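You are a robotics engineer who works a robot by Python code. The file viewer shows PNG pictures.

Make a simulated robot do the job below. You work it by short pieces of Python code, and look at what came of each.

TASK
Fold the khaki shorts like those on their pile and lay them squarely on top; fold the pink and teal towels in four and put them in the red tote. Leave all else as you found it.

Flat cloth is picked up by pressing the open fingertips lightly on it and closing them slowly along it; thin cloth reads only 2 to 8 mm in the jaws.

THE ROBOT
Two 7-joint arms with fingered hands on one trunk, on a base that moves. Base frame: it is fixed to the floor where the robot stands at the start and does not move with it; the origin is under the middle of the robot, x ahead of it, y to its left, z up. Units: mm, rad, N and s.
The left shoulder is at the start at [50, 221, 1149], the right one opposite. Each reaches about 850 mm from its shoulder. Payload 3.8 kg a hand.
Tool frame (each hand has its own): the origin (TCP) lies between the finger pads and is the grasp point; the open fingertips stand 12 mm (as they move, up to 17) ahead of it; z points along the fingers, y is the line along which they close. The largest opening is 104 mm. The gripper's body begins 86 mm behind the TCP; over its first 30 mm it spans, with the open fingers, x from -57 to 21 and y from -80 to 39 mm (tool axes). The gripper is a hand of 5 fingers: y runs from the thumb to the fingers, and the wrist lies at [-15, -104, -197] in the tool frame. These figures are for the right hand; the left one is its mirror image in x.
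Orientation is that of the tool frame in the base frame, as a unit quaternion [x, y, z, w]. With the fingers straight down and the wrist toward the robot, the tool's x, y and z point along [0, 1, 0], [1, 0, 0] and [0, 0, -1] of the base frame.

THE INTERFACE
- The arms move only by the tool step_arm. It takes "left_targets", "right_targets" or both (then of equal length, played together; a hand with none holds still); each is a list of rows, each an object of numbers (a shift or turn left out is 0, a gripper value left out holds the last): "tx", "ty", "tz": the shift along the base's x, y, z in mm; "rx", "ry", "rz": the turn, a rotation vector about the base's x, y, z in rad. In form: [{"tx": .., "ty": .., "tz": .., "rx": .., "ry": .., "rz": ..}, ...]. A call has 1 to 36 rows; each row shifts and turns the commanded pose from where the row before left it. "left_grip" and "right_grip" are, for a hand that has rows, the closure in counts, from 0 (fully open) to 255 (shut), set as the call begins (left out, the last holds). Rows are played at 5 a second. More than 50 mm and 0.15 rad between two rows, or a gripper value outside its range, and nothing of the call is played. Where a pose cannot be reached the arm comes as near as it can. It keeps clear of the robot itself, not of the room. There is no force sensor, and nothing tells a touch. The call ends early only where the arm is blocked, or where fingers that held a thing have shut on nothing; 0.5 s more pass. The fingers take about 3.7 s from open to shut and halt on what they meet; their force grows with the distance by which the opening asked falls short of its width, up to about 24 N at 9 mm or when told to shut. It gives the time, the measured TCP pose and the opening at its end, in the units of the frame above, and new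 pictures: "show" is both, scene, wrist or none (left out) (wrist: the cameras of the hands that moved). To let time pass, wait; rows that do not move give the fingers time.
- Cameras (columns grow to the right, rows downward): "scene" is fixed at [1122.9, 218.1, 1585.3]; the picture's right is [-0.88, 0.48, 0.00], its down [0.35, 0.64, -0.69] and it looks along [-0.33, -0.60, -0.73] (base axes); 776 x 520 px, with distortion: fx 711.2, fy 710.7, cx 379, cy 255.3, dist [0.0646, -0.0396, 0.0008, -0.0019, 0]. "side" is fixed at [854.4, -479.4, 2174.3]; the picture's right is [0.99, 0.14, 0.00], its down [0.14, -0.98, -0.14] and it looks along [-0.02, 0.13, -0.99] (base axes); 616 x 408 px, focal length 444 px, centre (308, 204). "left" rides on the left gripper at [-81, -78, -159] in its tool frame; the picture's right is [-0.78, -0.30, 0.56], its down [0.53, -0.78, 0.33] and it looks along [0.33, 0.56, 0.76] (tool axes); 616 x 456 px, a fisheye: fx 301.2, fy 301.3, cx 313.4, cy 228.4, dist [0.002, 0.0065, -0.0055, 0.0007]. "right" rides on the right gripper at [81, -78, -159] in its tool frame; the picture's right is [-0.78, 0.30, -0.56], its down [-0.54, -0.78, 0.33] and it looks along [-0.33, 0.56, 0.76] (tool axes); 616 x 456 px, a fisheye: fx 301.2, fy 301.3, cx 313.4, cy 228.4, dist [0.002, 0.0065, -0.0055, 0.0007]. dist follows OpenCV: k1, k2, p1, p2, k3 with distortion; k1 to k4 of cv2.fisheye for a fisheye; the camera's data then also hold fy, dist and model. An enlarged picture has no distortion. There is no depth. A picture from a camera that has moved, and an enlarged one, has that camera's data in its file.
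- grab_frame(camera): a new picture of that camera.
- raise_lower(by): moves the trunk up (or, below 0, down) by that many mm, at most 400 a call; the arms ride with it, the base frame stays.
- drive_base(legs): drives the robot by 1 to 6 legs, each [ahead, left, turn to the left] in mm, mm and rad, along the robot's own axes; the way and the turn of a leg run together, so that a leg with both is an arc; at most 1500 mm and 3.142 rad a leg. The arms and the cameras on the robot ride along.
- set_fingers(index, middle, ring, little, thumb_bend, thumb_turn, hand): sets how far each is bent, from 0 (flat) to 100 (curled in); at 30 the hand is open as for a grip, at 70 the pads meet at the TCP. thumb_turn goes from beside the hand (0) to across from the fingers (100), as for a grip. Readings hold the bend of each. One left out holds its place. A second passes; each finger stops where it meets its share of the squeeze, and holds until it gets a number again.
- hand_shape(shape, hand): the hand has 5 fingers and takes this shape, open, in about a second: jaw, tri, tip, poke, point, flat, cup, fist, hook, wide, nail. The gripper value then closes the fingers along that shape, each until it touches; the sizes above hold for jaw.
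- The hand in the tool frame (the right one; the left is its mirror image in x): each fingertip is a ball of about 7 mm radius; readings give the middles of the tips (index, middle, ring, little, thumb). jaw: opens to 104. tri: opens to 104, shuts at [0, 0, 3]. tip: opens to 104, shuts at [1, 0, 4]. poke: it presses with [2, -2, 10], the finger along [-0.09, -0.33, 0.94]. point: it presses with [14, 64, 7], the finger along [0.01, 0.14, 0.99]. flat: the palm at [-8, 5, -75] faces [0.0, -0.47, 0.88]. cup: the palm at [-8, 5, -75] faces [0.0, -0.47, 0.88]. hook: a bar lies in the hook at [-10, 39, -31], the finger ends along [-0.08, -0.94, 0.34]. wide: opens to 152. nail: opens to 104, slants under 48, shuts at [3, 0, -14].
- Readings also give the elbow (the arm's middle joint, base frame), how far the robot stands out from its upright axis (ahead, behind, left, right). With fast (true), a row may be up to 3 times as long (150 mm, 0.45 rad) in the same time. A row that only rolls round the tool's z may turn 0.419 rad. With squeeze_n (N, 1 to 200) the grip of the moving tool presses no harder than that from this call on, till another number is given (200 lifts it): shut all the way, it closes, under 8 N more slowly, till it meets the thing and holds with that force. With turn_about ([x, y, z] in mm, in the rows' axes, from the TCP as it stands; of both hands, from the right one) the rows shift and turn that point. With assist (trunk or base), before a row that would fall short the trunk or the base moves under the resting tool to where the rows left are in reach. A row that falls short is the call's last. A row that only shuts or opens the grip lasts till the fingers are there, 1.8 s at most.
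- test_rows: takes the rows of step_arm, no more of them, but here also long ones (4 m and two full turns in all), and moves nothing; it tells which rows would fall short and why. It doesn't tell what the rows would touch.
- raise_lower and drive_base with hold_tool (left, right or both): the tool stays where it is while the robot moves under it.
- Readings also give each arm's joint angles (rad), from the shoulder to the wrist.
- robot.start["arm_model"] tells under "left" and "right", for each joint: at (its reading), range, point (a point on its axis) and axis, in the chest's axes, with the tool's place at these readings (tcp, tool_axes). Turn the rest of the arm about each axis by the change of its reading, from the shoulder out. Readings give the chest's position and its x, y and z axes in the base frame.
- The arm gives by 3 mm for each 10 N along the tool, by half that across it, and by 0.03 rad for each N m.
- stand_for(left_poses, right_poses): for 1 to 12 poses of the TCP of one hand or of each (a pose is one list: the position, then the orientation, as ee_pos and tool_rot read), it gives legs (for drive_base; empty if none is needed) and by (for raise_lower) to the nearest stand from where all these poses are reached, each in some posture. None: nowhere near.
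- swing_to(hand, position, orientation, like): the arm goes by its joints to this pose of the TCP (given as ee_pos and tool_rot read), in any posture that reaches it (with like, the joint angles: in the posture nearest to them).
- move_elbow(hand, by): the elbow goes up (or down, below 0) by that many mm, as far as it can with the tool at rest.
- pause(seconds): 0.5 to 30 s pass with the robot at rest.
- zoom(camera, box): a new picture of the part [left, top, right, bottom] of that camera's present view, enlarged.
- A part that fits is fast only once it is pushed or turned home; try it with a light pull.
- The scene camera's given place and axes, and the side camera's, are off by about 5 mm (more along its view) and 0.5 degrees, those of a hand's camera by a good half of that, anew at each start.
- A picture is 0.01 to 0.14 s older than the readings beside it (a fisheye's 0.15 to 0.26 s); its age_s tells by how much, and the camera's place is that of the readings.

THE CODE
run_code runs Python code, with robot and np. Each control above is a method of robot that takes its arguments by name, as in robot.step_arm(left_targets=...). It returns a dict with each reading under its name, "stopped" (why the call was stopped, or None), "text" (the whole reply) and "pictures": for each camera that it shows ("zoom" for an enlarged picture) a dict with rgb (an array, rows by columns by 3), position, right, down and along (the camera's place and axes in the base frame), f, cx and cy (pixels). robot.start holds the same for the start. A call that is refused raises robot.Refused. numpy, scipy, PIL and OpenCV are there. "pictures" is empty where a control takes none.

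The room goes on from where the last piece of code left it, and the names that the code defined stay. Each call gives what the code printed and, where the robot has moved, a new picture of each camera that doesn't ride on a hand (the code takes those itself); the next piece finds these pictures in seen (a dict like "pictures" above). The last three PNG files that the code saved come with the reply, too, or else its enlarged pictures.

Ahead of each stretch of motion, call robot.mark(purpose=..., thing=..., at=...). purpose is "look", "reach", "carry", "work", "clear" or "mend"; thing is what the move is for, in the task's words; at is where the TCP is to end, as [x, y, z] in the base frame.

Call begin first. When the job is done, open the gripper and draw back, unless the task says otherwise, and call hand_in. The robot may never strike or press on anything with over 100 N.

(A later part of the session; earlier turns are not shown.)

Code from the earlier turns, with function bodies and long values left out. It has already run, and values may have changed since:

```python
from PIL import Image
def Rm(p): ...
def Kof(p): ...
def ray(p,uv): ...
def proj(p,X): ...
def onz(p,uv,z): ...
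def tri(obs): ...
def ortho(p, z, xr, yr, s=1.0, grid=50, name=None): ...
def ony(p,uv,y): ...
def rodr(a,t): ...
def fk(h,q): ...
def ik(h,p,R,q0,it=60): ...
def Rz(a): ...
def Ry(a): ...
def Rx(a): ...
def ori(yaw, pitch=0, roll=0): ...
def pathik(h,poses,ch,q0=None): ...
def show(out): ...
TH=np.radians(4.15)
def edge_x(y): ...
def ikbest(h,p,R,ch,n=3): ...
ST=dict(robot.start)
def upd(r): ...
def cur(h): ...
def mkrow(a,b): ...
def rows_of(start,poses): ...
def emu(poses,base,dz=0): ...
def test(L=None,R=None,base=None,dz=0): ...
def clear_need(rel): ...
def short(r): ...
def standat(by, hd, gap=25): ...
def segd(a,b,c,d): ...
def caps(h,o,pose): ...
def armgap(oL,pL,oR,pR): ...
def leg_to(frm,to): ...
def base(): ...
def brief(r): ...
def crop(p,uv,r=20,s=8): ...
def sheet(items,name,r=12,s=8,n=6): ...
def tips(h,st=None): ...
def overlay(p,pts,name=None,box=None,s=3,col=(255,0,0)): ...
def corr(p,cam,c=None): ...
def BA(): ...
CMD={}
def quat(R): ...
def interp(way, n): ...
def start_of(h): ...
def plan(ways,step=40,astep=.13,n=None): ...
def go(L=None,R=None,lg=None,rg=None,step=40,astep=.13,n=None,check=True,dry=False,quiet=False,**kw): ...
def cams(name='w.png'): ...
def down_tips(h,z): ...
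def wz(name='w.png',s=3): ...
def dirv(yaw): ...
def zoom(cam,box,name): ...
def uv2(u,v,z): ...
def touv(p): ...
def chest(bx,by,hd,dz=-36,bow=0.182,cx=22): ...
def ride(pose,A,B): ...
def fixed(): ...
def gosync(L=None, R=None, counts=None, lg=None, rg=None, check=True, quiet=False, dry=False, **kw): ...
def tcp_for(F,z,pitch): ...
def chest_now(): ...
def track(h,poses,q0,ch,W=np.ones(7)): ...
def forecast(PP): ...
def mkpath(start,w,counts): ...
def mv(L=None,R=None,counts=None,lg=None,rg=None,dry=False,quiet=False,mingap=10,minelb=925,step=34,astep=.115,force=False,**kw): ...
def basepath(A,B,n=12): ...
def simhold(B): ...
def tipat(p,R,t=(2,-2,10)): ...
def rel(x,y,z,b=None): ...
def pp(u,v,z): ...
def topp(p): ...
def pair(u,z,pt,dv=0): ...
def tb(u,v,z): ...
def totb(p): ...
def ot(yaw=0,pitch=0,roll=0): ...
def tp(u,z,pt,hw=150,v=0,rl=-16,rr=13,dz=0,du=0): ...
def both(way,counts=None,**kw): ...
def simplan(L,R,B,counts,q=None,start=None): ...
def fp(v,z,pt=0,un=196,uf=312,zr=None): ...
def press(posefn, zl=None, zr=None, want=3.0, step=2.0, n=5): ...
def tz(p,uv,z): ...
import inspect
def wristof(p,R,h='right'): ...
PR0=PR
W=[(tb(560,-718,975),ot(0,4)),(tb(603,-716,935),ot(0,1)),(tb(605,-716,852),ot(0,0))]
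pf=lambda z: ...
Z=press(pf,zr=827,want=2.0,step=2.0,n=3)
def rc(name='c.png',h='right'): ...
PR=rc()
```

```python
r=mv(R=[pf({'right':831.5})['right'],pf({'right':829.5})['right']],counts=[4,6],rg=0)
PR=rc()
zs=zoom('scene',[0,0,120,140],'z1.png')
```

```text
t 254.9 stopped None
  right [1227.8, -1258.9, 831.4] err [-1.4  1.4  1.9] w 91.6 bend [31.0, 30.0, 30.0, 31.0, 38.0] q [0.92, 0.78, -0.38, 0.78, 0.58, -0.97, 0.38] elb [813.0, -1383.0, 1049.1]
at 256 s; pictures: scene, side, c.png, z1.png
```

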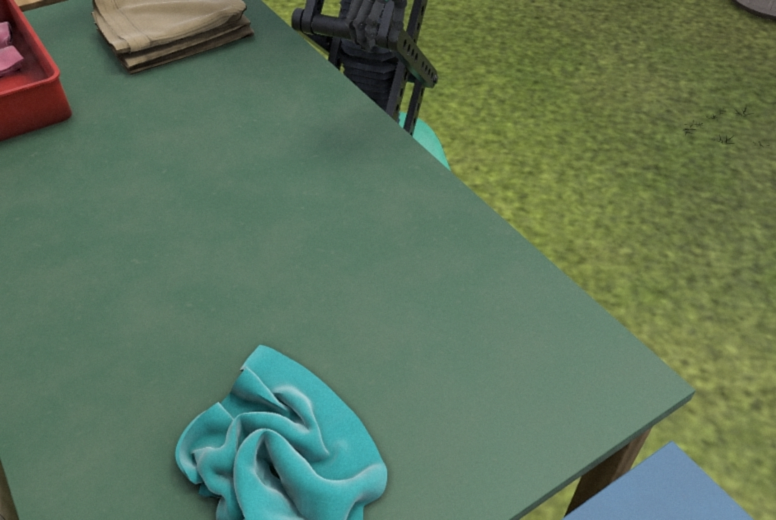

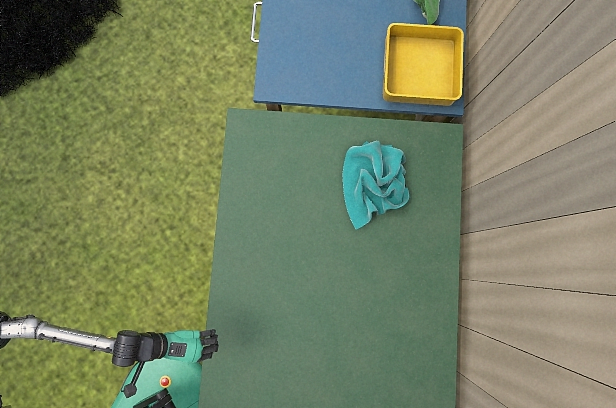

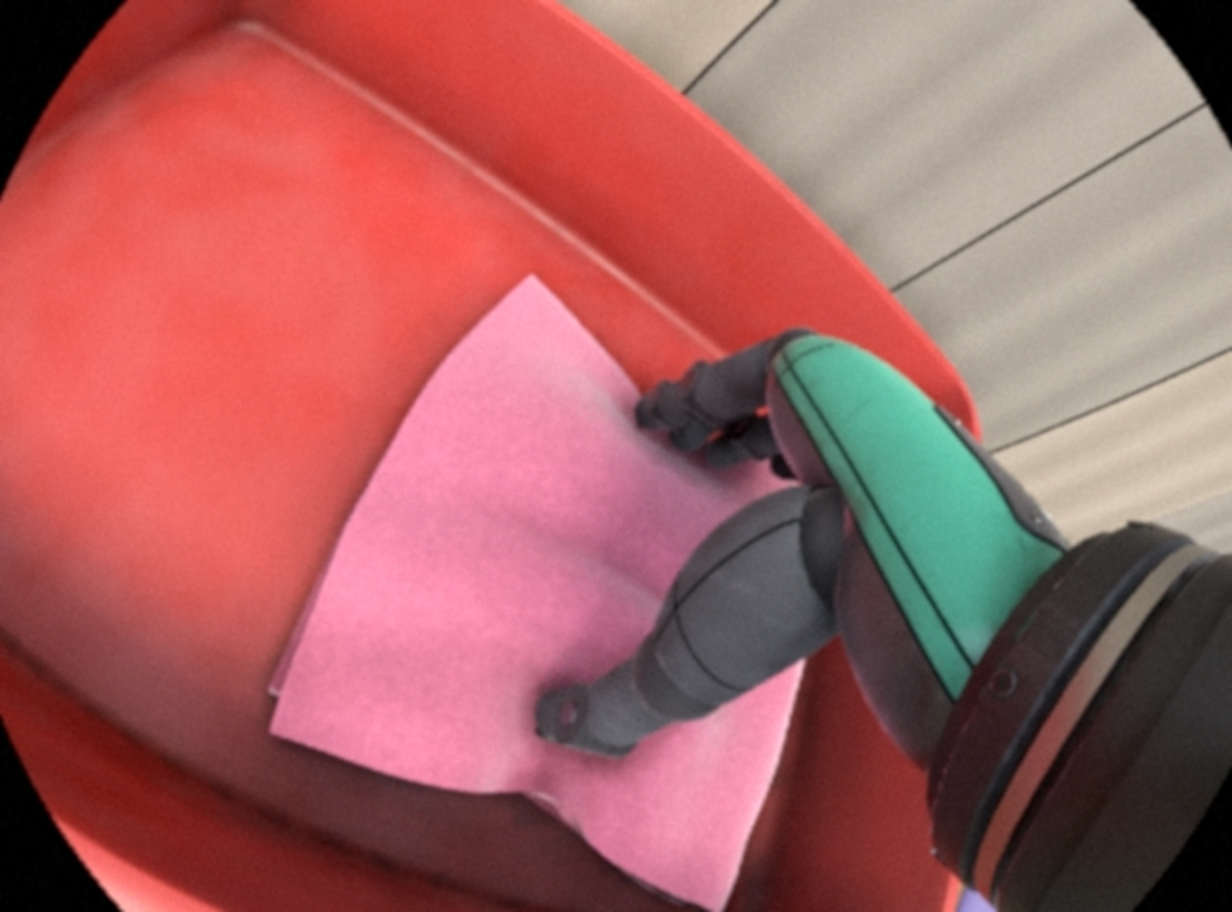

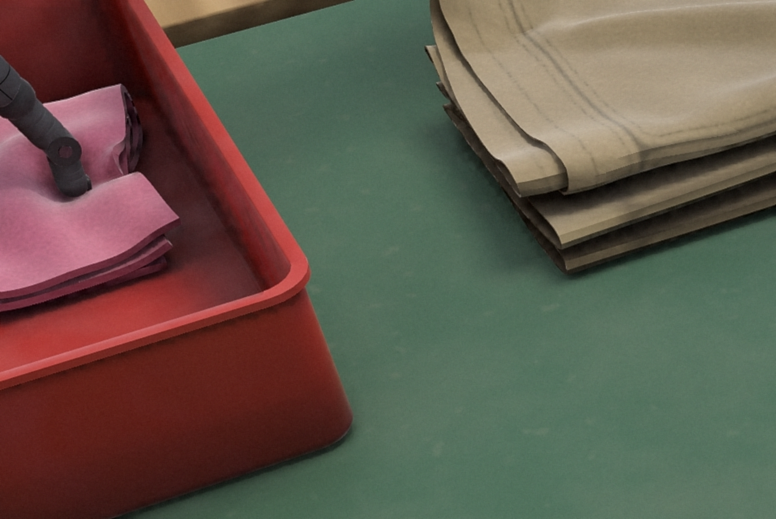

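```python
robot.mark(purpose='clear',thing='pink towel',at=[float(x) for x in tb(540,-690,975)])
r=mv(R=[(tb(605,-716,862),ot(0)),(tb(595,-712,930),ot(0,2)),(tb(540,-700,975),ot(0,4))],counts=[2,2,3])
PR=rc()
zs=zoom('scene',[0,0,120,140],'z1.png')
```

```text
t 257.8 stopped None
  right [1162.3, -1248.2, 975.0] err [-0.9  0.9  0. ] w 103.0 bend [31.0, 30.0, 30.0, 31.0, 30.0] q [0.72, 1.06, -0.26, 1.47, 0.65, -1.34, 0.65] elb [797.9, -1466.0, 1070.1]
at 258 s; pictures: scene, side, c.png, z1.png
```

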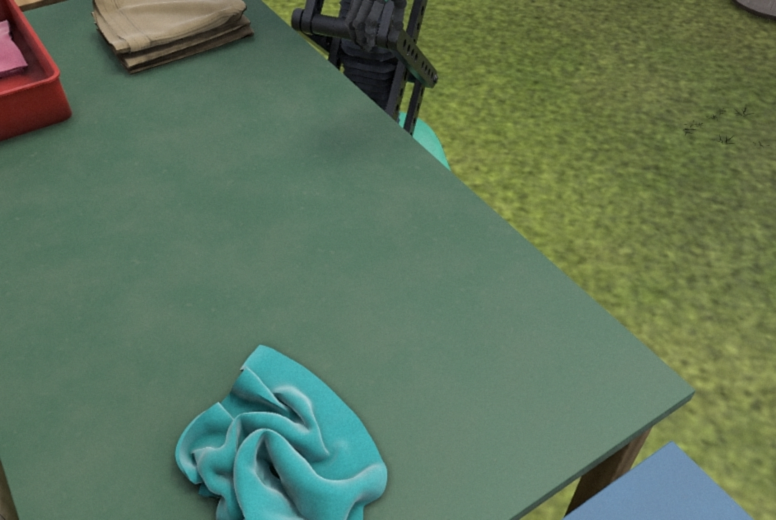

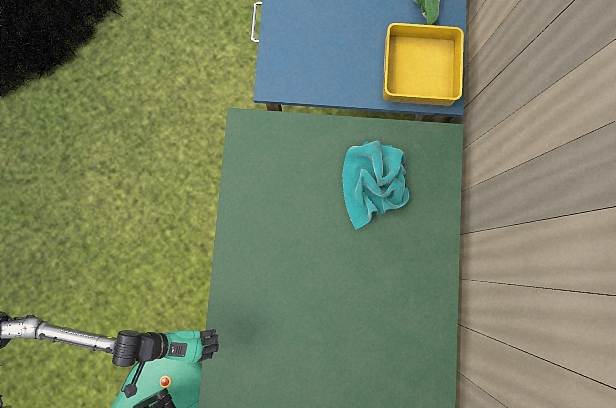

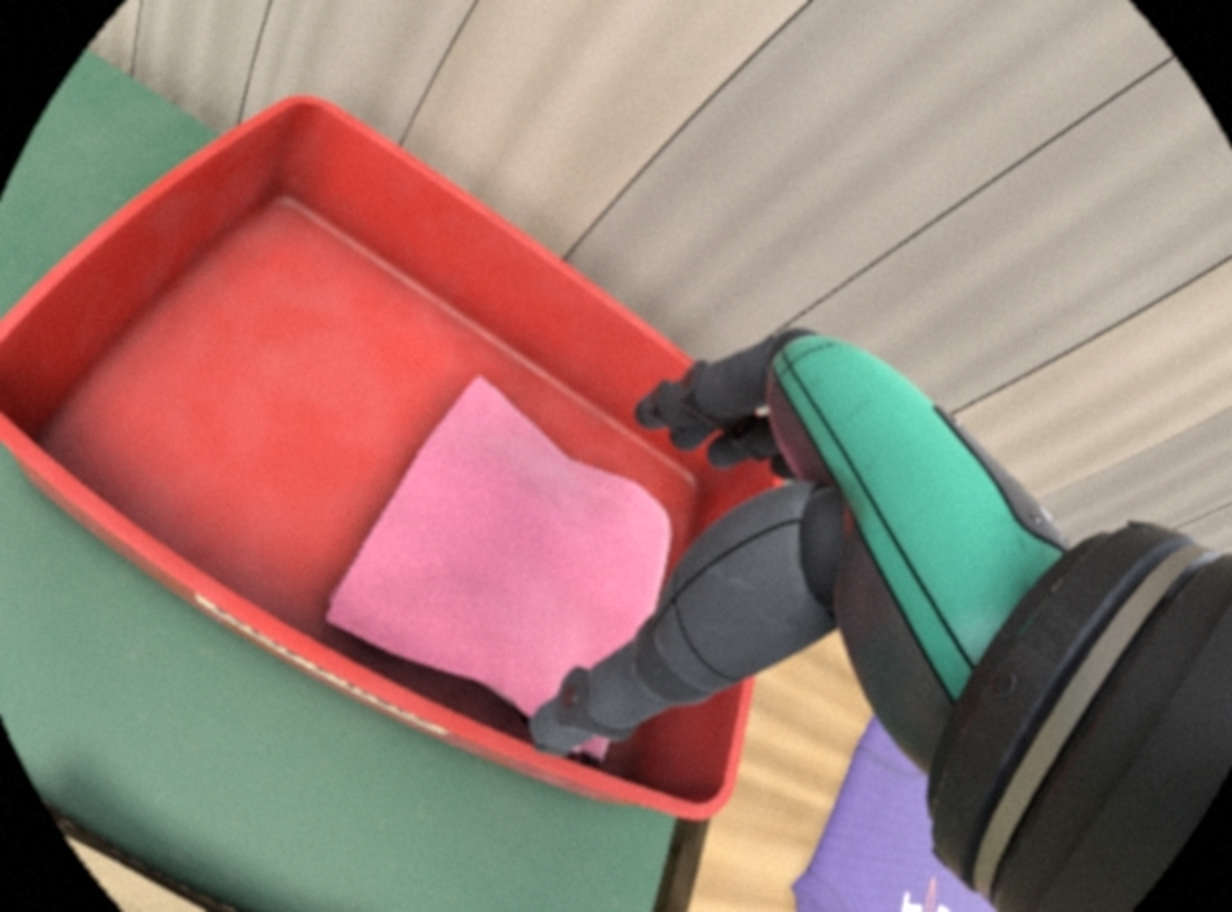

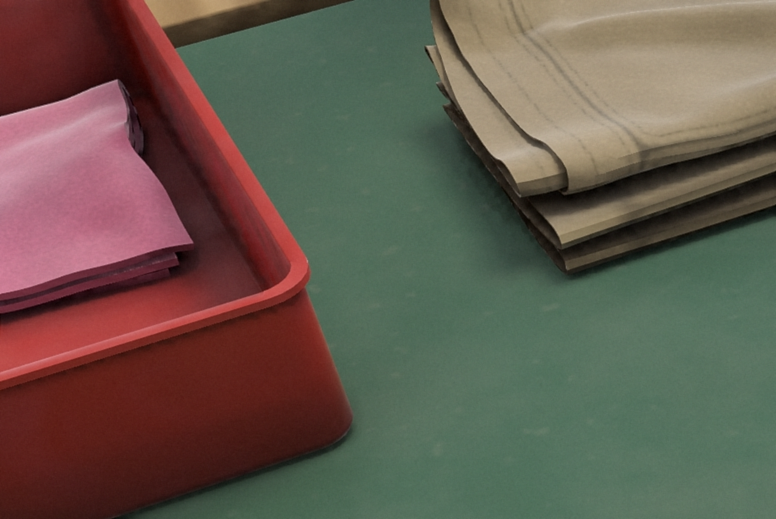

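```python
PR1=PR
zr=zoom('right',[150,170,370,400],'z1.png')
zs=zoom('scene',[0,0,60,100],'z2.png')
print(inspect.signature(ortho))
print([tz(PR,(u/2,v/2),828) for u,v in[(480,377),(328,620),(603,760),(665,520),(630,480),(570,458),(655,610)]])
print('floor',[tz(PR,(u/2,v/2),811) for u,v in[(285,200),(697,483),(45,440)]])
ortho(PR,828,(1050,1400),(-1420,-950),2,name='o.png')
```

```text
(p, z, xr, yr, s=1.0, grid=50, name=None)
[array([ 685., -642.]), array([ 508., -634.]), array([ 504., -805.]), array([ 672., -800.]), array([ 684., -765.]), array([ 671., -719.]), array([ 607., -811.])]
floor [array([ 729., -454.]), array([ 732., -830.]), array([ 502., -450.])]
at 258 s; pictures: z1.png, z2.png, o.png
```

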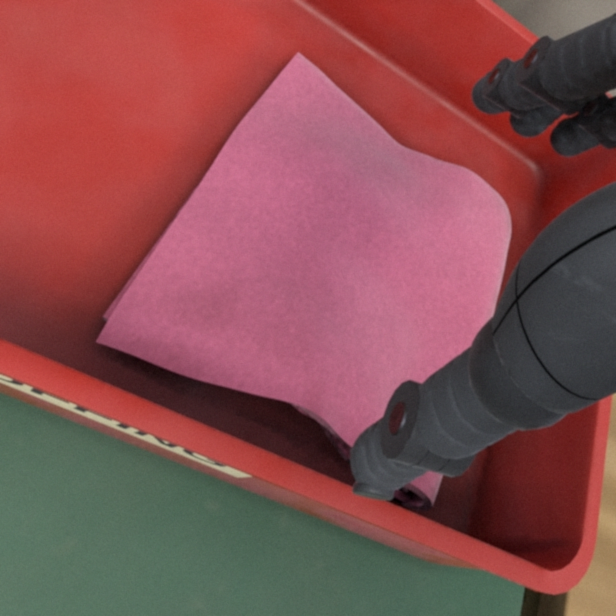

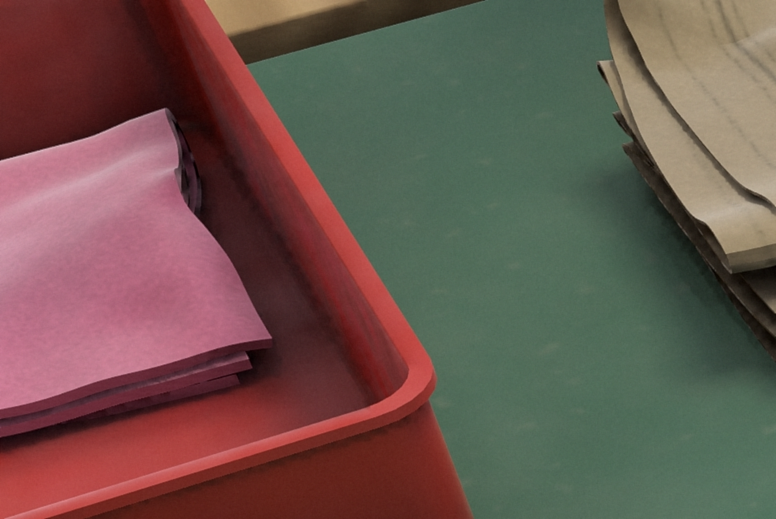

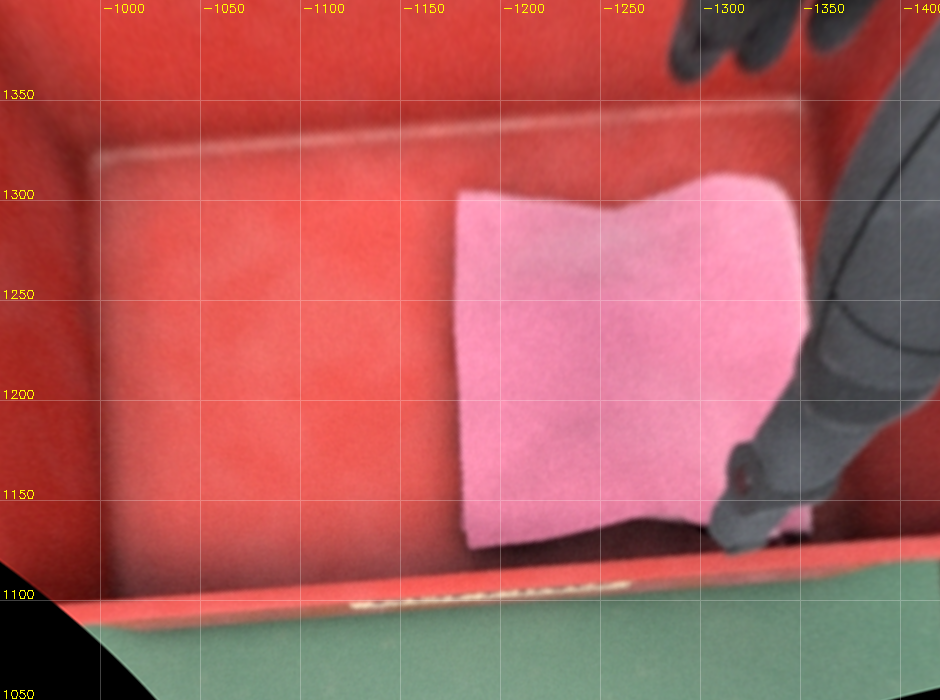

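```python
for nm,obs in [('near-right',[(zs,(165,108)),(zr,(437,500))]),('near-left',[(zs,(271,340)),(zr,(96,342))]),('near mid',[(zs,(188,207)),(zr,(292,403))])]:
    q=tri(obs);print(nm,q,totb(q[0]))
zt=zoom('scene',[160,330,410,520],'z1.png')
zd=zoom('side',[320,130,440,240],'z2.png')
ortho(zd,815,(880,1180),(-400,-20),2.5,name='o.png')
```

```text
near-right (array([ 1132.5, -1350.1,   839.1]), [array([-2.7, -0.3]), array([-1.3,  1.9])]) [ 502.  -798.5]
near-left (array([ 1126.9, -1185.3,   823. ]), [array([ 1.2, -0.1]), array([ 0.6, -0.9])]) [ 508.4 -633.8]
near mid (array([ 1137.8, -1265.3,   840.3]), [array([-2.4, -0.2]), array([-1.4,  1.7])]) [ 513.5 -714.4]
at 258 s; pictures: z1.png, z2.png, o.png
```

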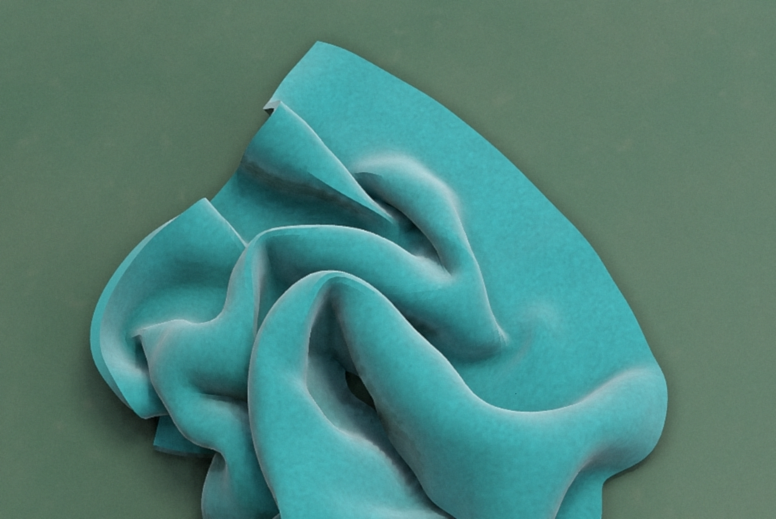

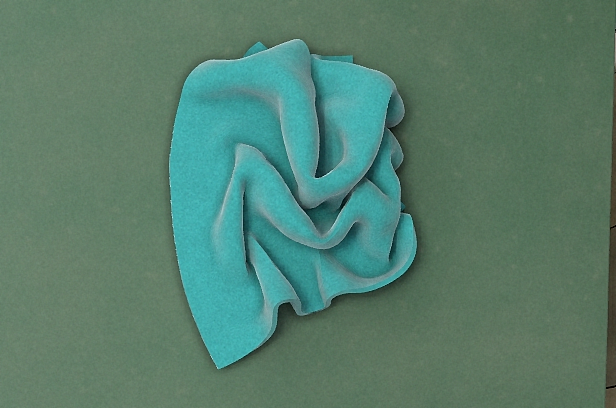

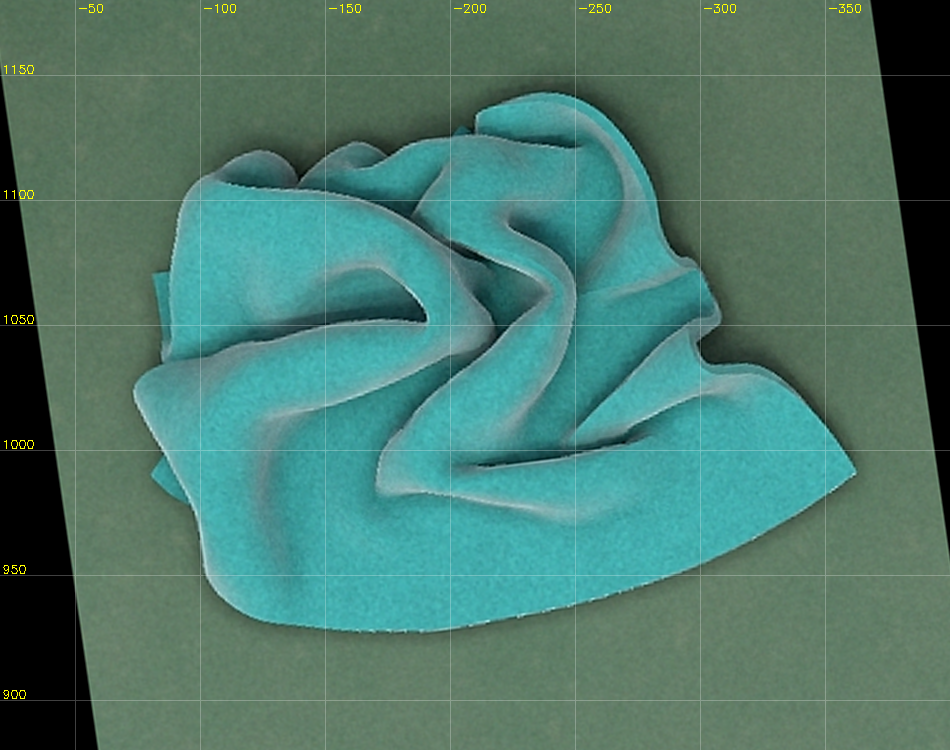

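```python
q=tri([(zt,(318,41)),(zd,(218,368))]);print(q,totb(q[0]))
A=base();sh=track('right',[cur('right')],ST['right_joint angles'],chest_now())[0][3]
TT=np.array([992,-343.])
for by in(-460,-420,-390):
  for hd in(0,8,15):
    B=standat(by,hd,25);s=ride((sh[1],np.eye(3)),A,B)[0]
    print(by,hd,totb(B).round(),[round(np.linalg.norm(wristof(np.r_[TT+25*dirv(y)[:2],818],ori(y,0,-4))-s)) for y in(45,55,65,75)])
```

```text
(array([ 991.6, -361.2,  809.3]), [array([-0.8,  0.1]), array([-0.4, -0.2])]) [433. 198.]
-460 0 [-193.  144.] [599, 605, 612, 621]
-460 8 [-210.  146.] [584, 589, 597, 606]
-460 15 [-222.  146.] [568, 573, 580, 590]
-420 0 [-193.  184.] [585, 590, 599, 609]
-420 8 [-210.  186.] [569, 575, 583, 593]
-420 15 [-222.  187.] [553, 559, 568, 578]
-390 0 [-193.  215.] [575, 581, 590, 600]
-390 8 [-210.  216.] [560, 567, 575, 586]
-390 15 [-222.  217.] [544, 551, 560, 570]
at 258 s; pictures: none, as the robot has not moved
```

```python
B=standat(-402,0,27);lg=leg_to(A,B);print(B,lg)
for s in np.linspace(0,1,6):
    th=lg[2]*s;d=Rz(A[2])@Rz(th/2)@np.array([lg[0]*s,lg[1]*s,0])*np.sinc(th/2/np.pi);C=(A[0]+d[0],A[1]+d[1],A[2]+th)
    print(np.round(C,2),'gap',round(edge_x(C[1])-C[0]-clear_need(C[2]-TH)),'R',totb(ride(cur('right'),A,C)[0]).round(),'L',totb(ride(cur('left'),A,C)[0]).round())
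robot.mark(purpose='reach',thing='teal towel',at=[1003.,-320.,820.])
r=upd(robot.drive_base(legs=[lg]));CMD.clear();print(r['stopped'],base(),totb(base()),cur('right')[0],cur('left')[0])
PL,PR=cams('c.png')
```

```text
(np.float64(364.62409529543356), -402, np.float64(0.07243116395776468)) [301.07824037558754, 760.8194776849651, -0.6345688360422352]
[  375.  -1206.5     0.7] gap 29 R [ 539. -699.] L [  22. -147.]
[  331.9 -1048.8     0.6] gap 64 R [ 489. -637.] L [ 46. -24.]
[ 309.1 -886.8    0.5] gap 81 R [ 447. -569.] L [85. 96.]
[ 307.  -723.3    0.3] gap 80 R [ 414. -496.] L [139. 209.]
[ 325.6 -560.8    0.2] gap 63 R [ 390. -419.] L [207. 315.]
[ 364.6 -402.     0.1] gap 28 R [ 376. -340.] L [287. 411.]
None (369.3, -384.2, 0.078) [-189.3  220.1] [ 975.6 -886.7  975.3] [ 831.7 -143.8  965.2]
at 262 s; pictures: scene, side, c.png
```

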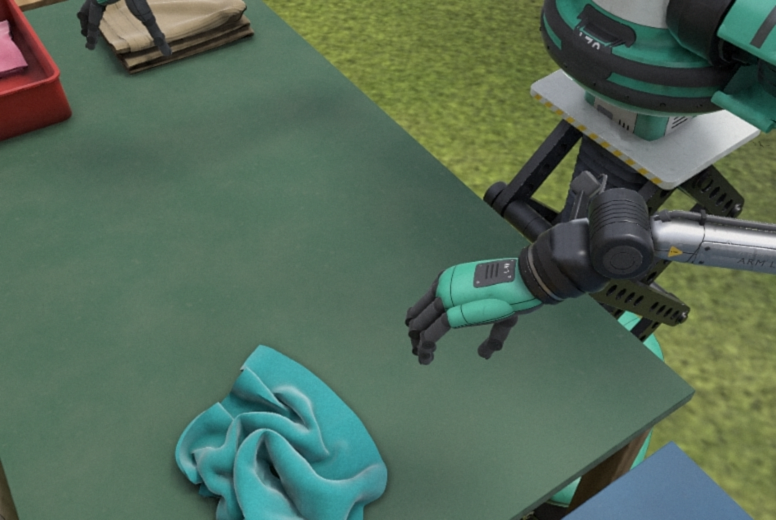

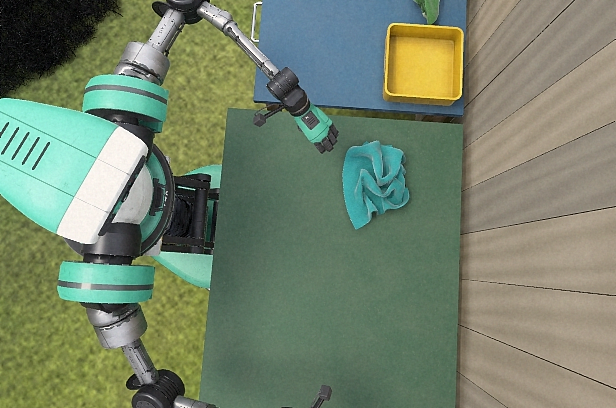

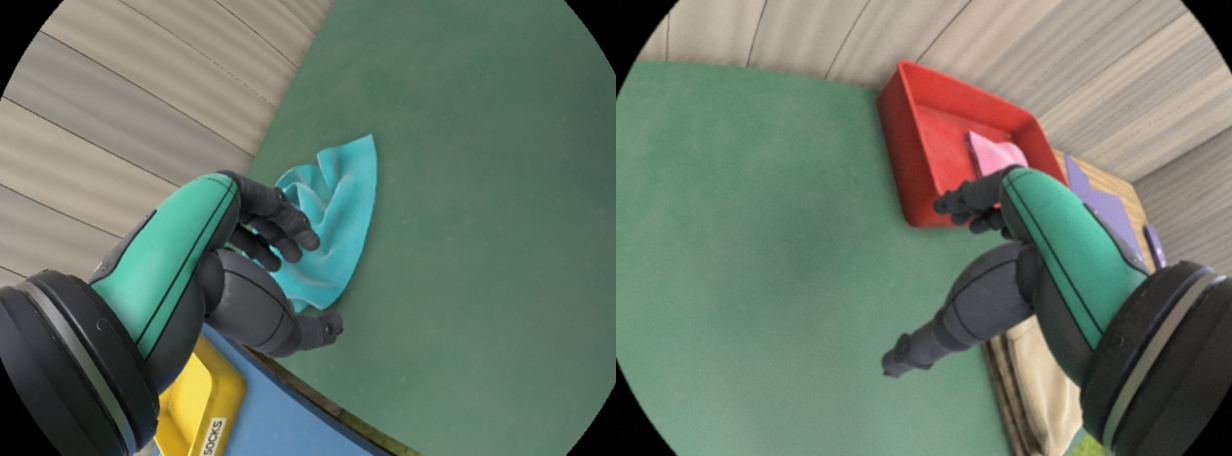

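```python
zp=zoom('right',[330,100,430,200],'z0.png')
print(tz(PL,(372,134),809))
YW=64;RP=ori(YW,0,-4)
PC=np.r_[np.array([992.5,-343.])+25*dirv(YW)[:2],818]
print(PC)
W=[(np.array([985,-560,935.]),ori(25,2,0)),(PC+[0,0,24],RP)]
_=mv(R=W+[(PC,RP)],counts=[9,9,2],dry=True)
r=mv(R=W,counts=[9,9],rg=168)
PR=rc()
zs=zoom('scene',[180,250,380,420],'z1.png')
```

```text
[430. 196.]
[1003.5 -320.5  818. ]
PLAN [9, 9, 2] every row is in reach gap 153 elbow over table {'right': 1016} {'right_targets': (41, 0.11)}
   right [ 1.09  0.09 -0.84  0.87  1.   -1.01 -0.61] [ 678. -588. 1028.]
t 266.5 stopped None
  right [1003.3, -319.3, 841.8] err [-0.2  1.2 -0.2] w 34.6 bend [56.0, 56.0, 56.0, 56.0, 57.0] q [1.09, 0.1, -0.82, 0.93, 0.97, -1.07, -0.57] elb [681.1, -590.9, 1031.1]
at 267 s; pictures: scene, side, z0.png, c.png, z1.png
```

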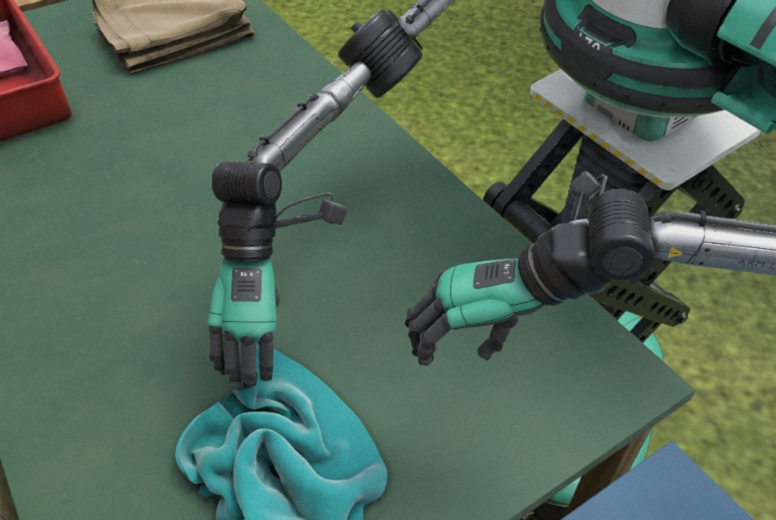

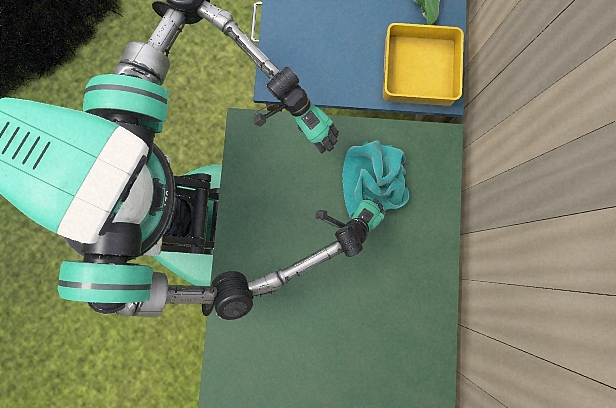

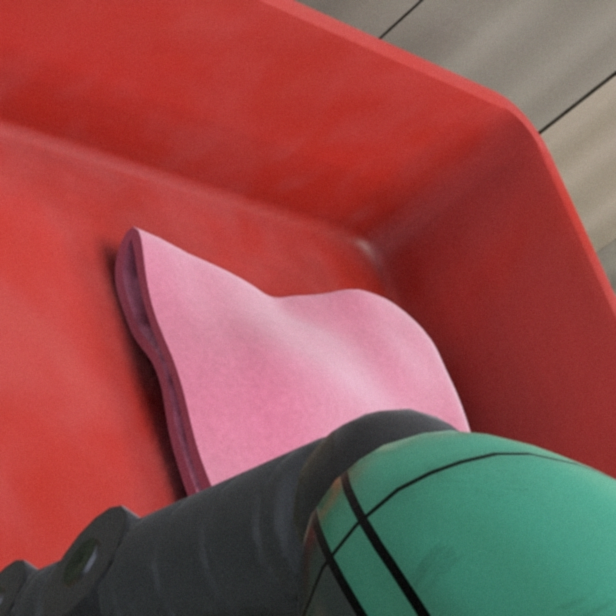

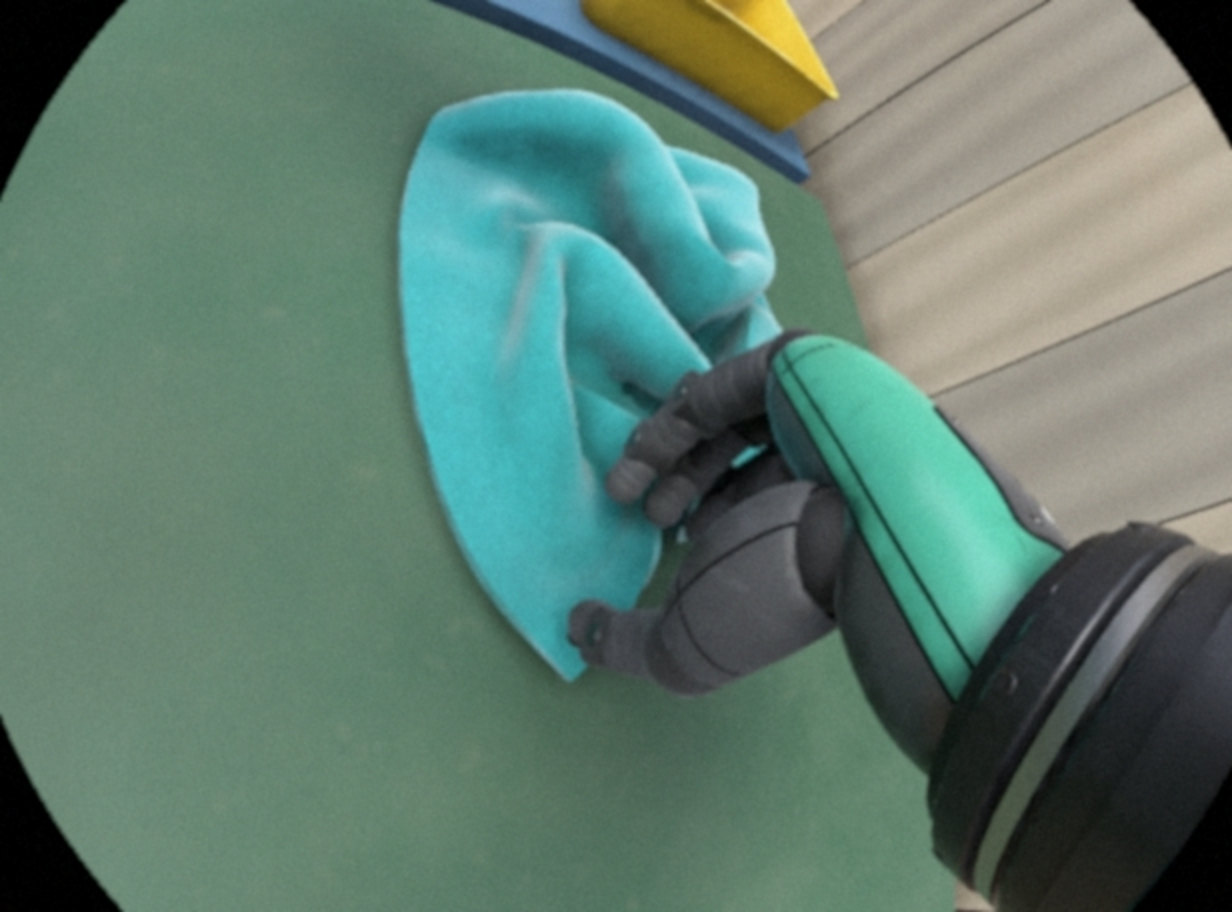

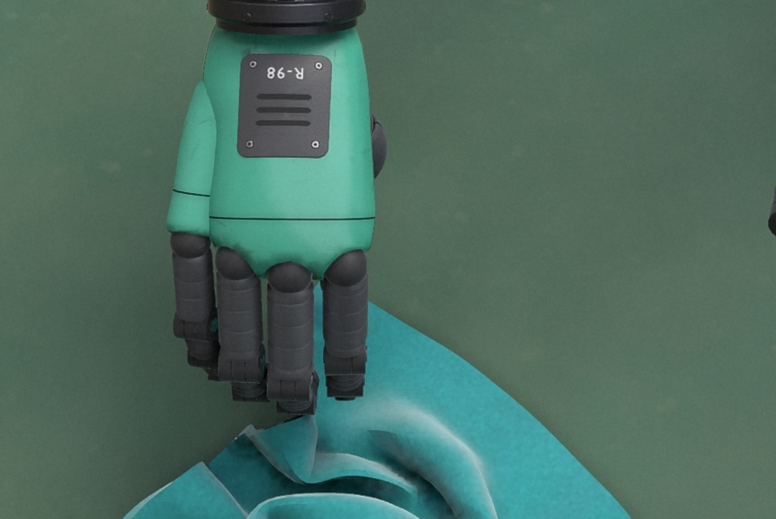

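```python
print([onz(PR,(u/2,v/2),809)[0].round(1) for u,v in[(570,682),(500,612),(455,530),(630,610),(660,550)]])
print(np.array(tips('right')).round(1))
```

```text
[array([1002.7, -359.3,  809. ]), array([ 975.6, -334.3,  809. ]), array([ 958.8, -307.2,  809. ]), array([1031.9, -332.4,  809. ]), array([1049.6, -307. ,  809. ])]
[[1008.3 -294.2  837.5]
 [1024.6 -301.4  838.8]
 [1039.1 -308.3  843.4]
 [1053.1 -311.8  856.7]
 [ 992.  -342.5  838.1]]
at 267 s; pictures: none, as the robot has not moved
```

```python
print(proj(PR,np.array(tips('right')))*2, proj(PR,np.array([991.6,-361.2,809.3]))*2)
zr=zoom('right',[220,210,370,360],'z1.png')
PL=rc('l.png','left')
zl=zoom('left',[320,80,420,180],'z2.png')
ortho(PR,809,(930,1080),(-390,-240),5,grid=10,name='o.png')
```

```text
[[620.7 491.2]
 [659.9 515.4]
 [699.4 534.7]
 [752.5 539.3]
 [588.2 631.4]] [[543.8 688.7]]
at 267 s; pictures: l.png, z2.png, o.png
```

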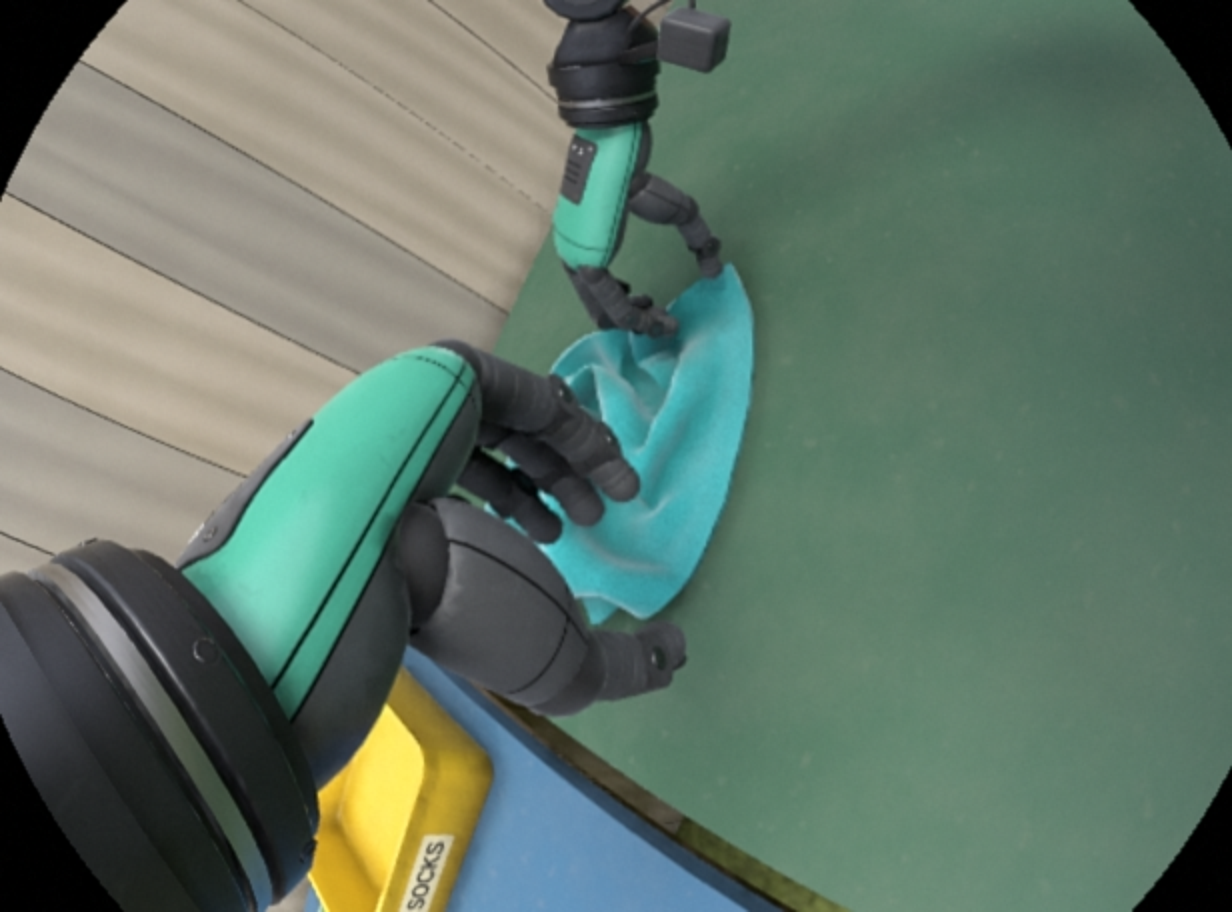

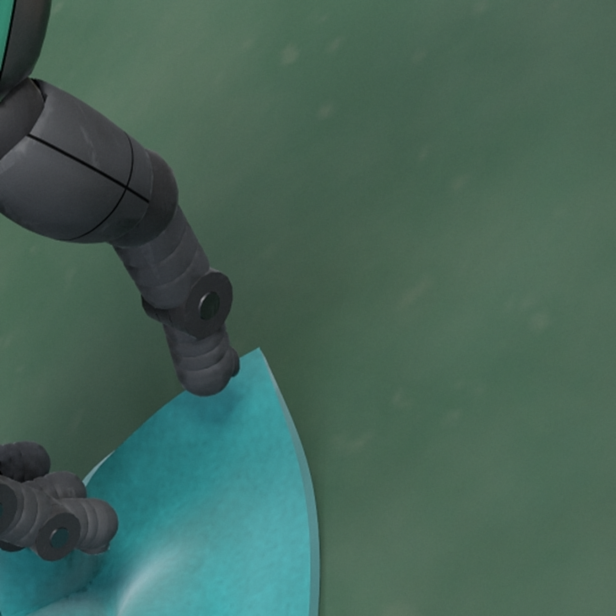

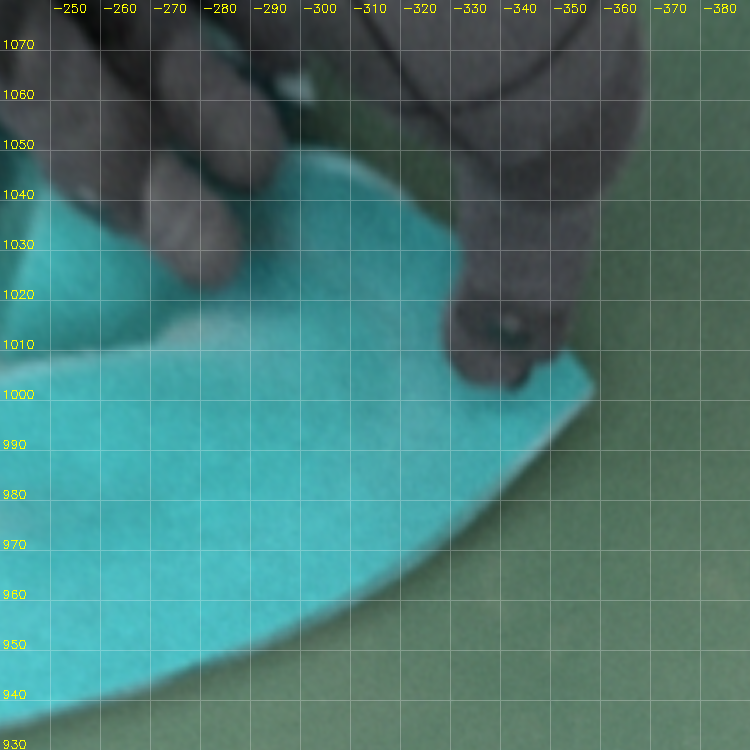

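```python
YW=73;RP=ori(YW,0,-4)
PC=np.r_[np.array([998.5,-343.])+25*dirv(YW)[:2],818]
pf=lambda z:{'right':(np.r_[PC[:2],z['right']],RP)}
r=mv(R=[pf({'right':834})['right'],pf({'right':817})['right']],counts=[2,3])
Z=press(pf,zr=817,want=3.0,step=2.0,n=4);print(Z)
zr=zoom('right',[220,210,370,360],'z1.png')
zl=zoom('left',[320,90,420,190],'z2.png')
```

```text
t 267.8 stopped None
  right [1005.6, -316.2, 819.8] err [-0.2  2.9  2.8] w 34.8 bend [56.0, 57.0, 56.0, 56.0, 57.0] q [1.13, 0.02, -0.79, 0.71, 1.1, -1.06, -0.88] elb [685.1, -570.1, 1042.0]
{'right': np.float64(816.8)}
at 268 s; pictures: scene, side, z1.png, z2.png
```

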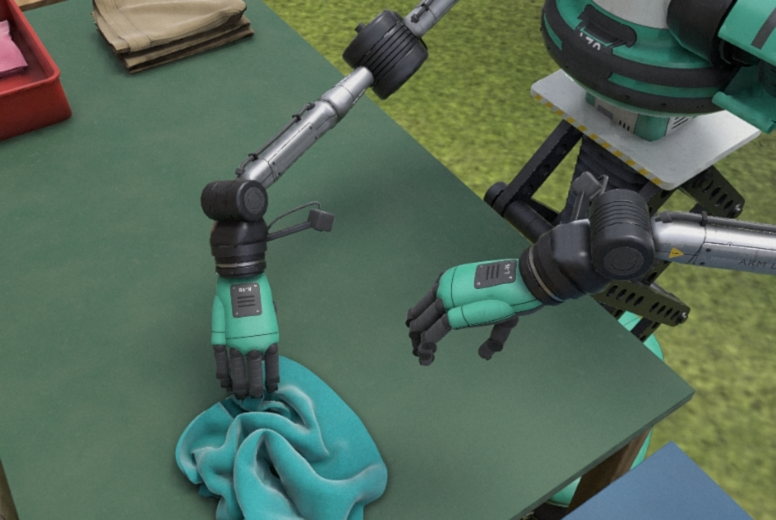

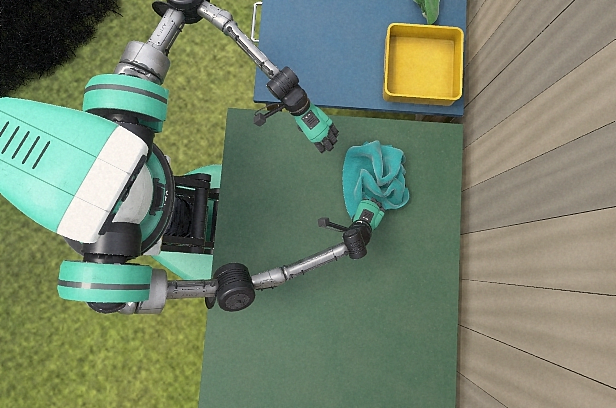

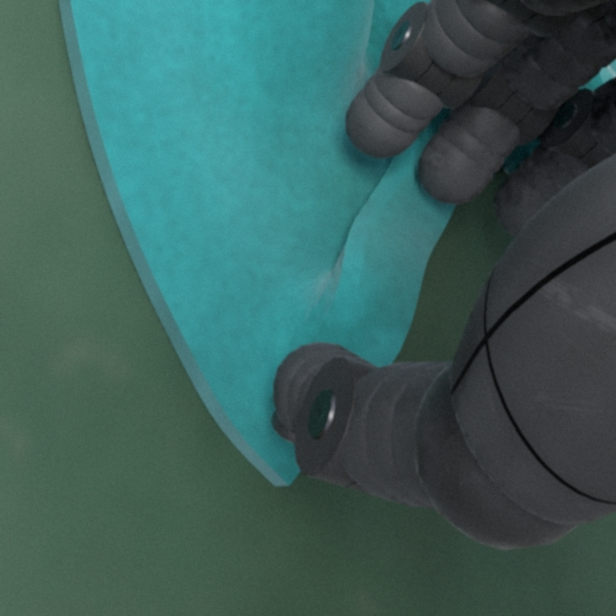

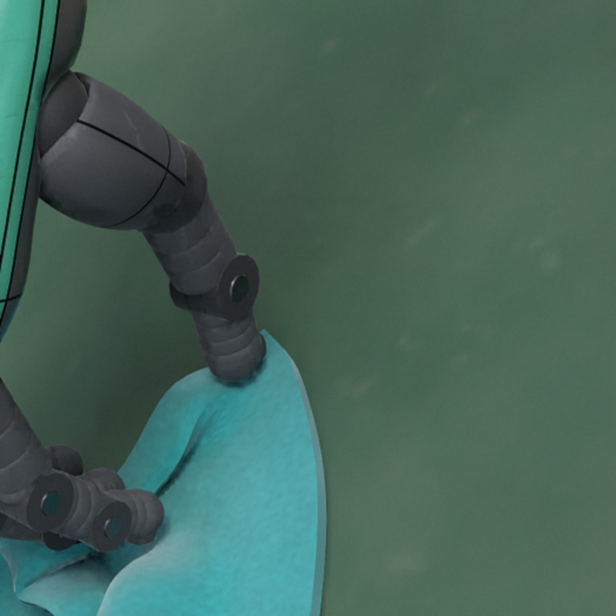

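```python
r=mv(R=[pf({'right':815.5})['right'],pf({'right':816})['right']],counts=[1,8],rg=255)
zr=zoom('right',[220,210,370,360],'z1.png')
robot.mark(purpose='work',thing='teal towel',at=[float(x) for x in tb(300,120,1330)])
r=mv(R=[(np.r_[PC[:2]+[-4,0],865],RP)],counts=[3])
zr=zoom('right',[220,210,370,360],'z3.png')
zl=zoom('left',[300,70,420,190],'z2.png')
```

```text
t 270.1 stopped None
  right [1005.8, -315.7, 820.0] err [-0.   3.4  4. ] w 0.0 bend [67.0, 68.0, 71.0, 71.0, 70.0] q [1.13, 0.02, -0.79, 0.71, 1.1, -1.05, -0.88] elb [685.1, -569.0, 1041.9]
t 271.2 stopped None
  right [1002.4, -317.2, 865.5] err [0.6 1.9 0.5] w 0.0 bend [71.0, 65.0, 72.0, 72.0, 71.0] q [1.15, 0.08, -0.78, 0.87, 1.07, -1.16, -0.76] elb [688.2, -584.9, 1046.0]
at 271 s; pictures: scene, side, z1.png, z3.png, z2.png
```

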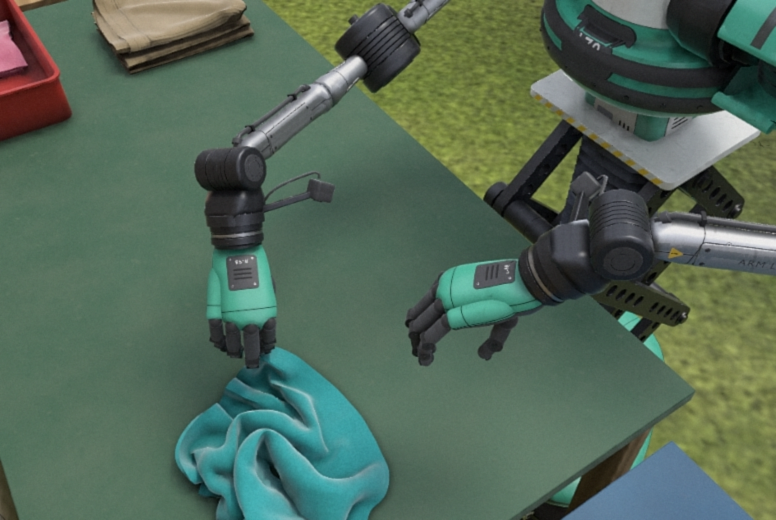

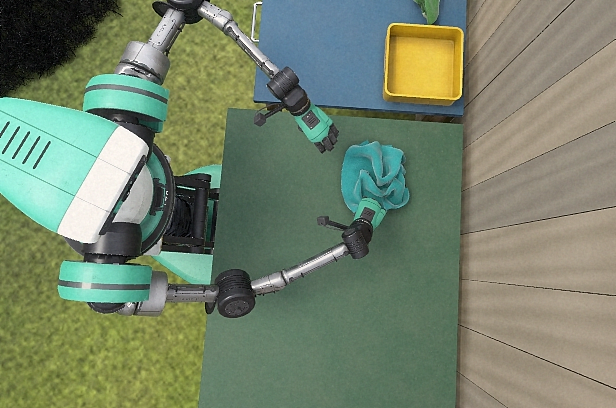

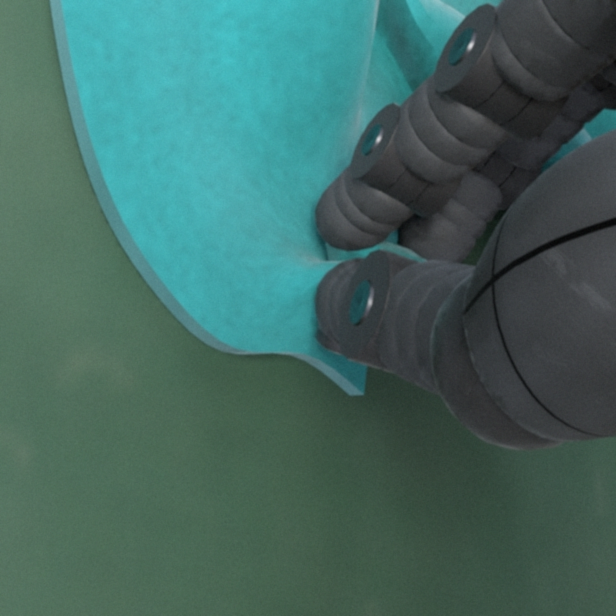

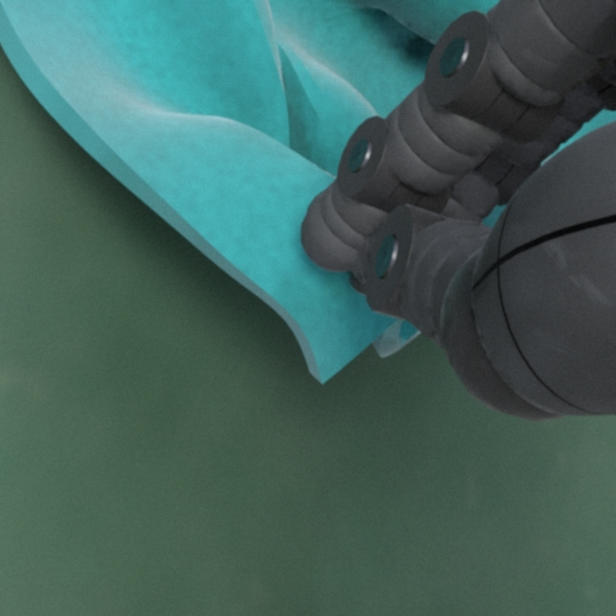

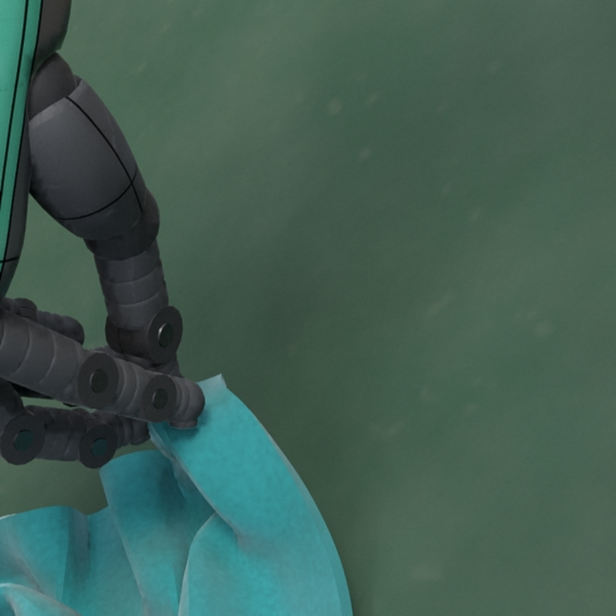

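```python
W=[(tb(410,235,980),ot(62,3,-2)),(tb(360,205,1130),ot(45,10,0)),(tb(310,180,1300),ot(25,20,0))]
_=mv(R=W,counts=[5,6,7],dry=True)
r=mv(R=W[:2],counts=[5,6])
zr=zoom('right',[200,170,400,370],'z3.png')
PL=rc('l.png','left')
```

```text
PLAN [5, 6, 7] every row is in reach gap 159 elbow over table {'right': 1044} {'right_targets': (27, 0.06)}
   right [ 1.62  0.27 -0.59  1.8   0.79 -1.91  0.46] [ 717. -644. 1184.]
t 273.8 stopped None
  right [918.5, -358.3, 1130.7] err [0.3 1.2 0.7] w 0.0 bend [71.0, 67.0, 71.0, 71.0, 74.0] q [1.3, 0.33, -0.68, 1.72, 0.92, -1.6, 0.12] elb [701.2, -660.0, 1093.9]
at 274 s; pictures: scene, side, z3.png, l.png
```

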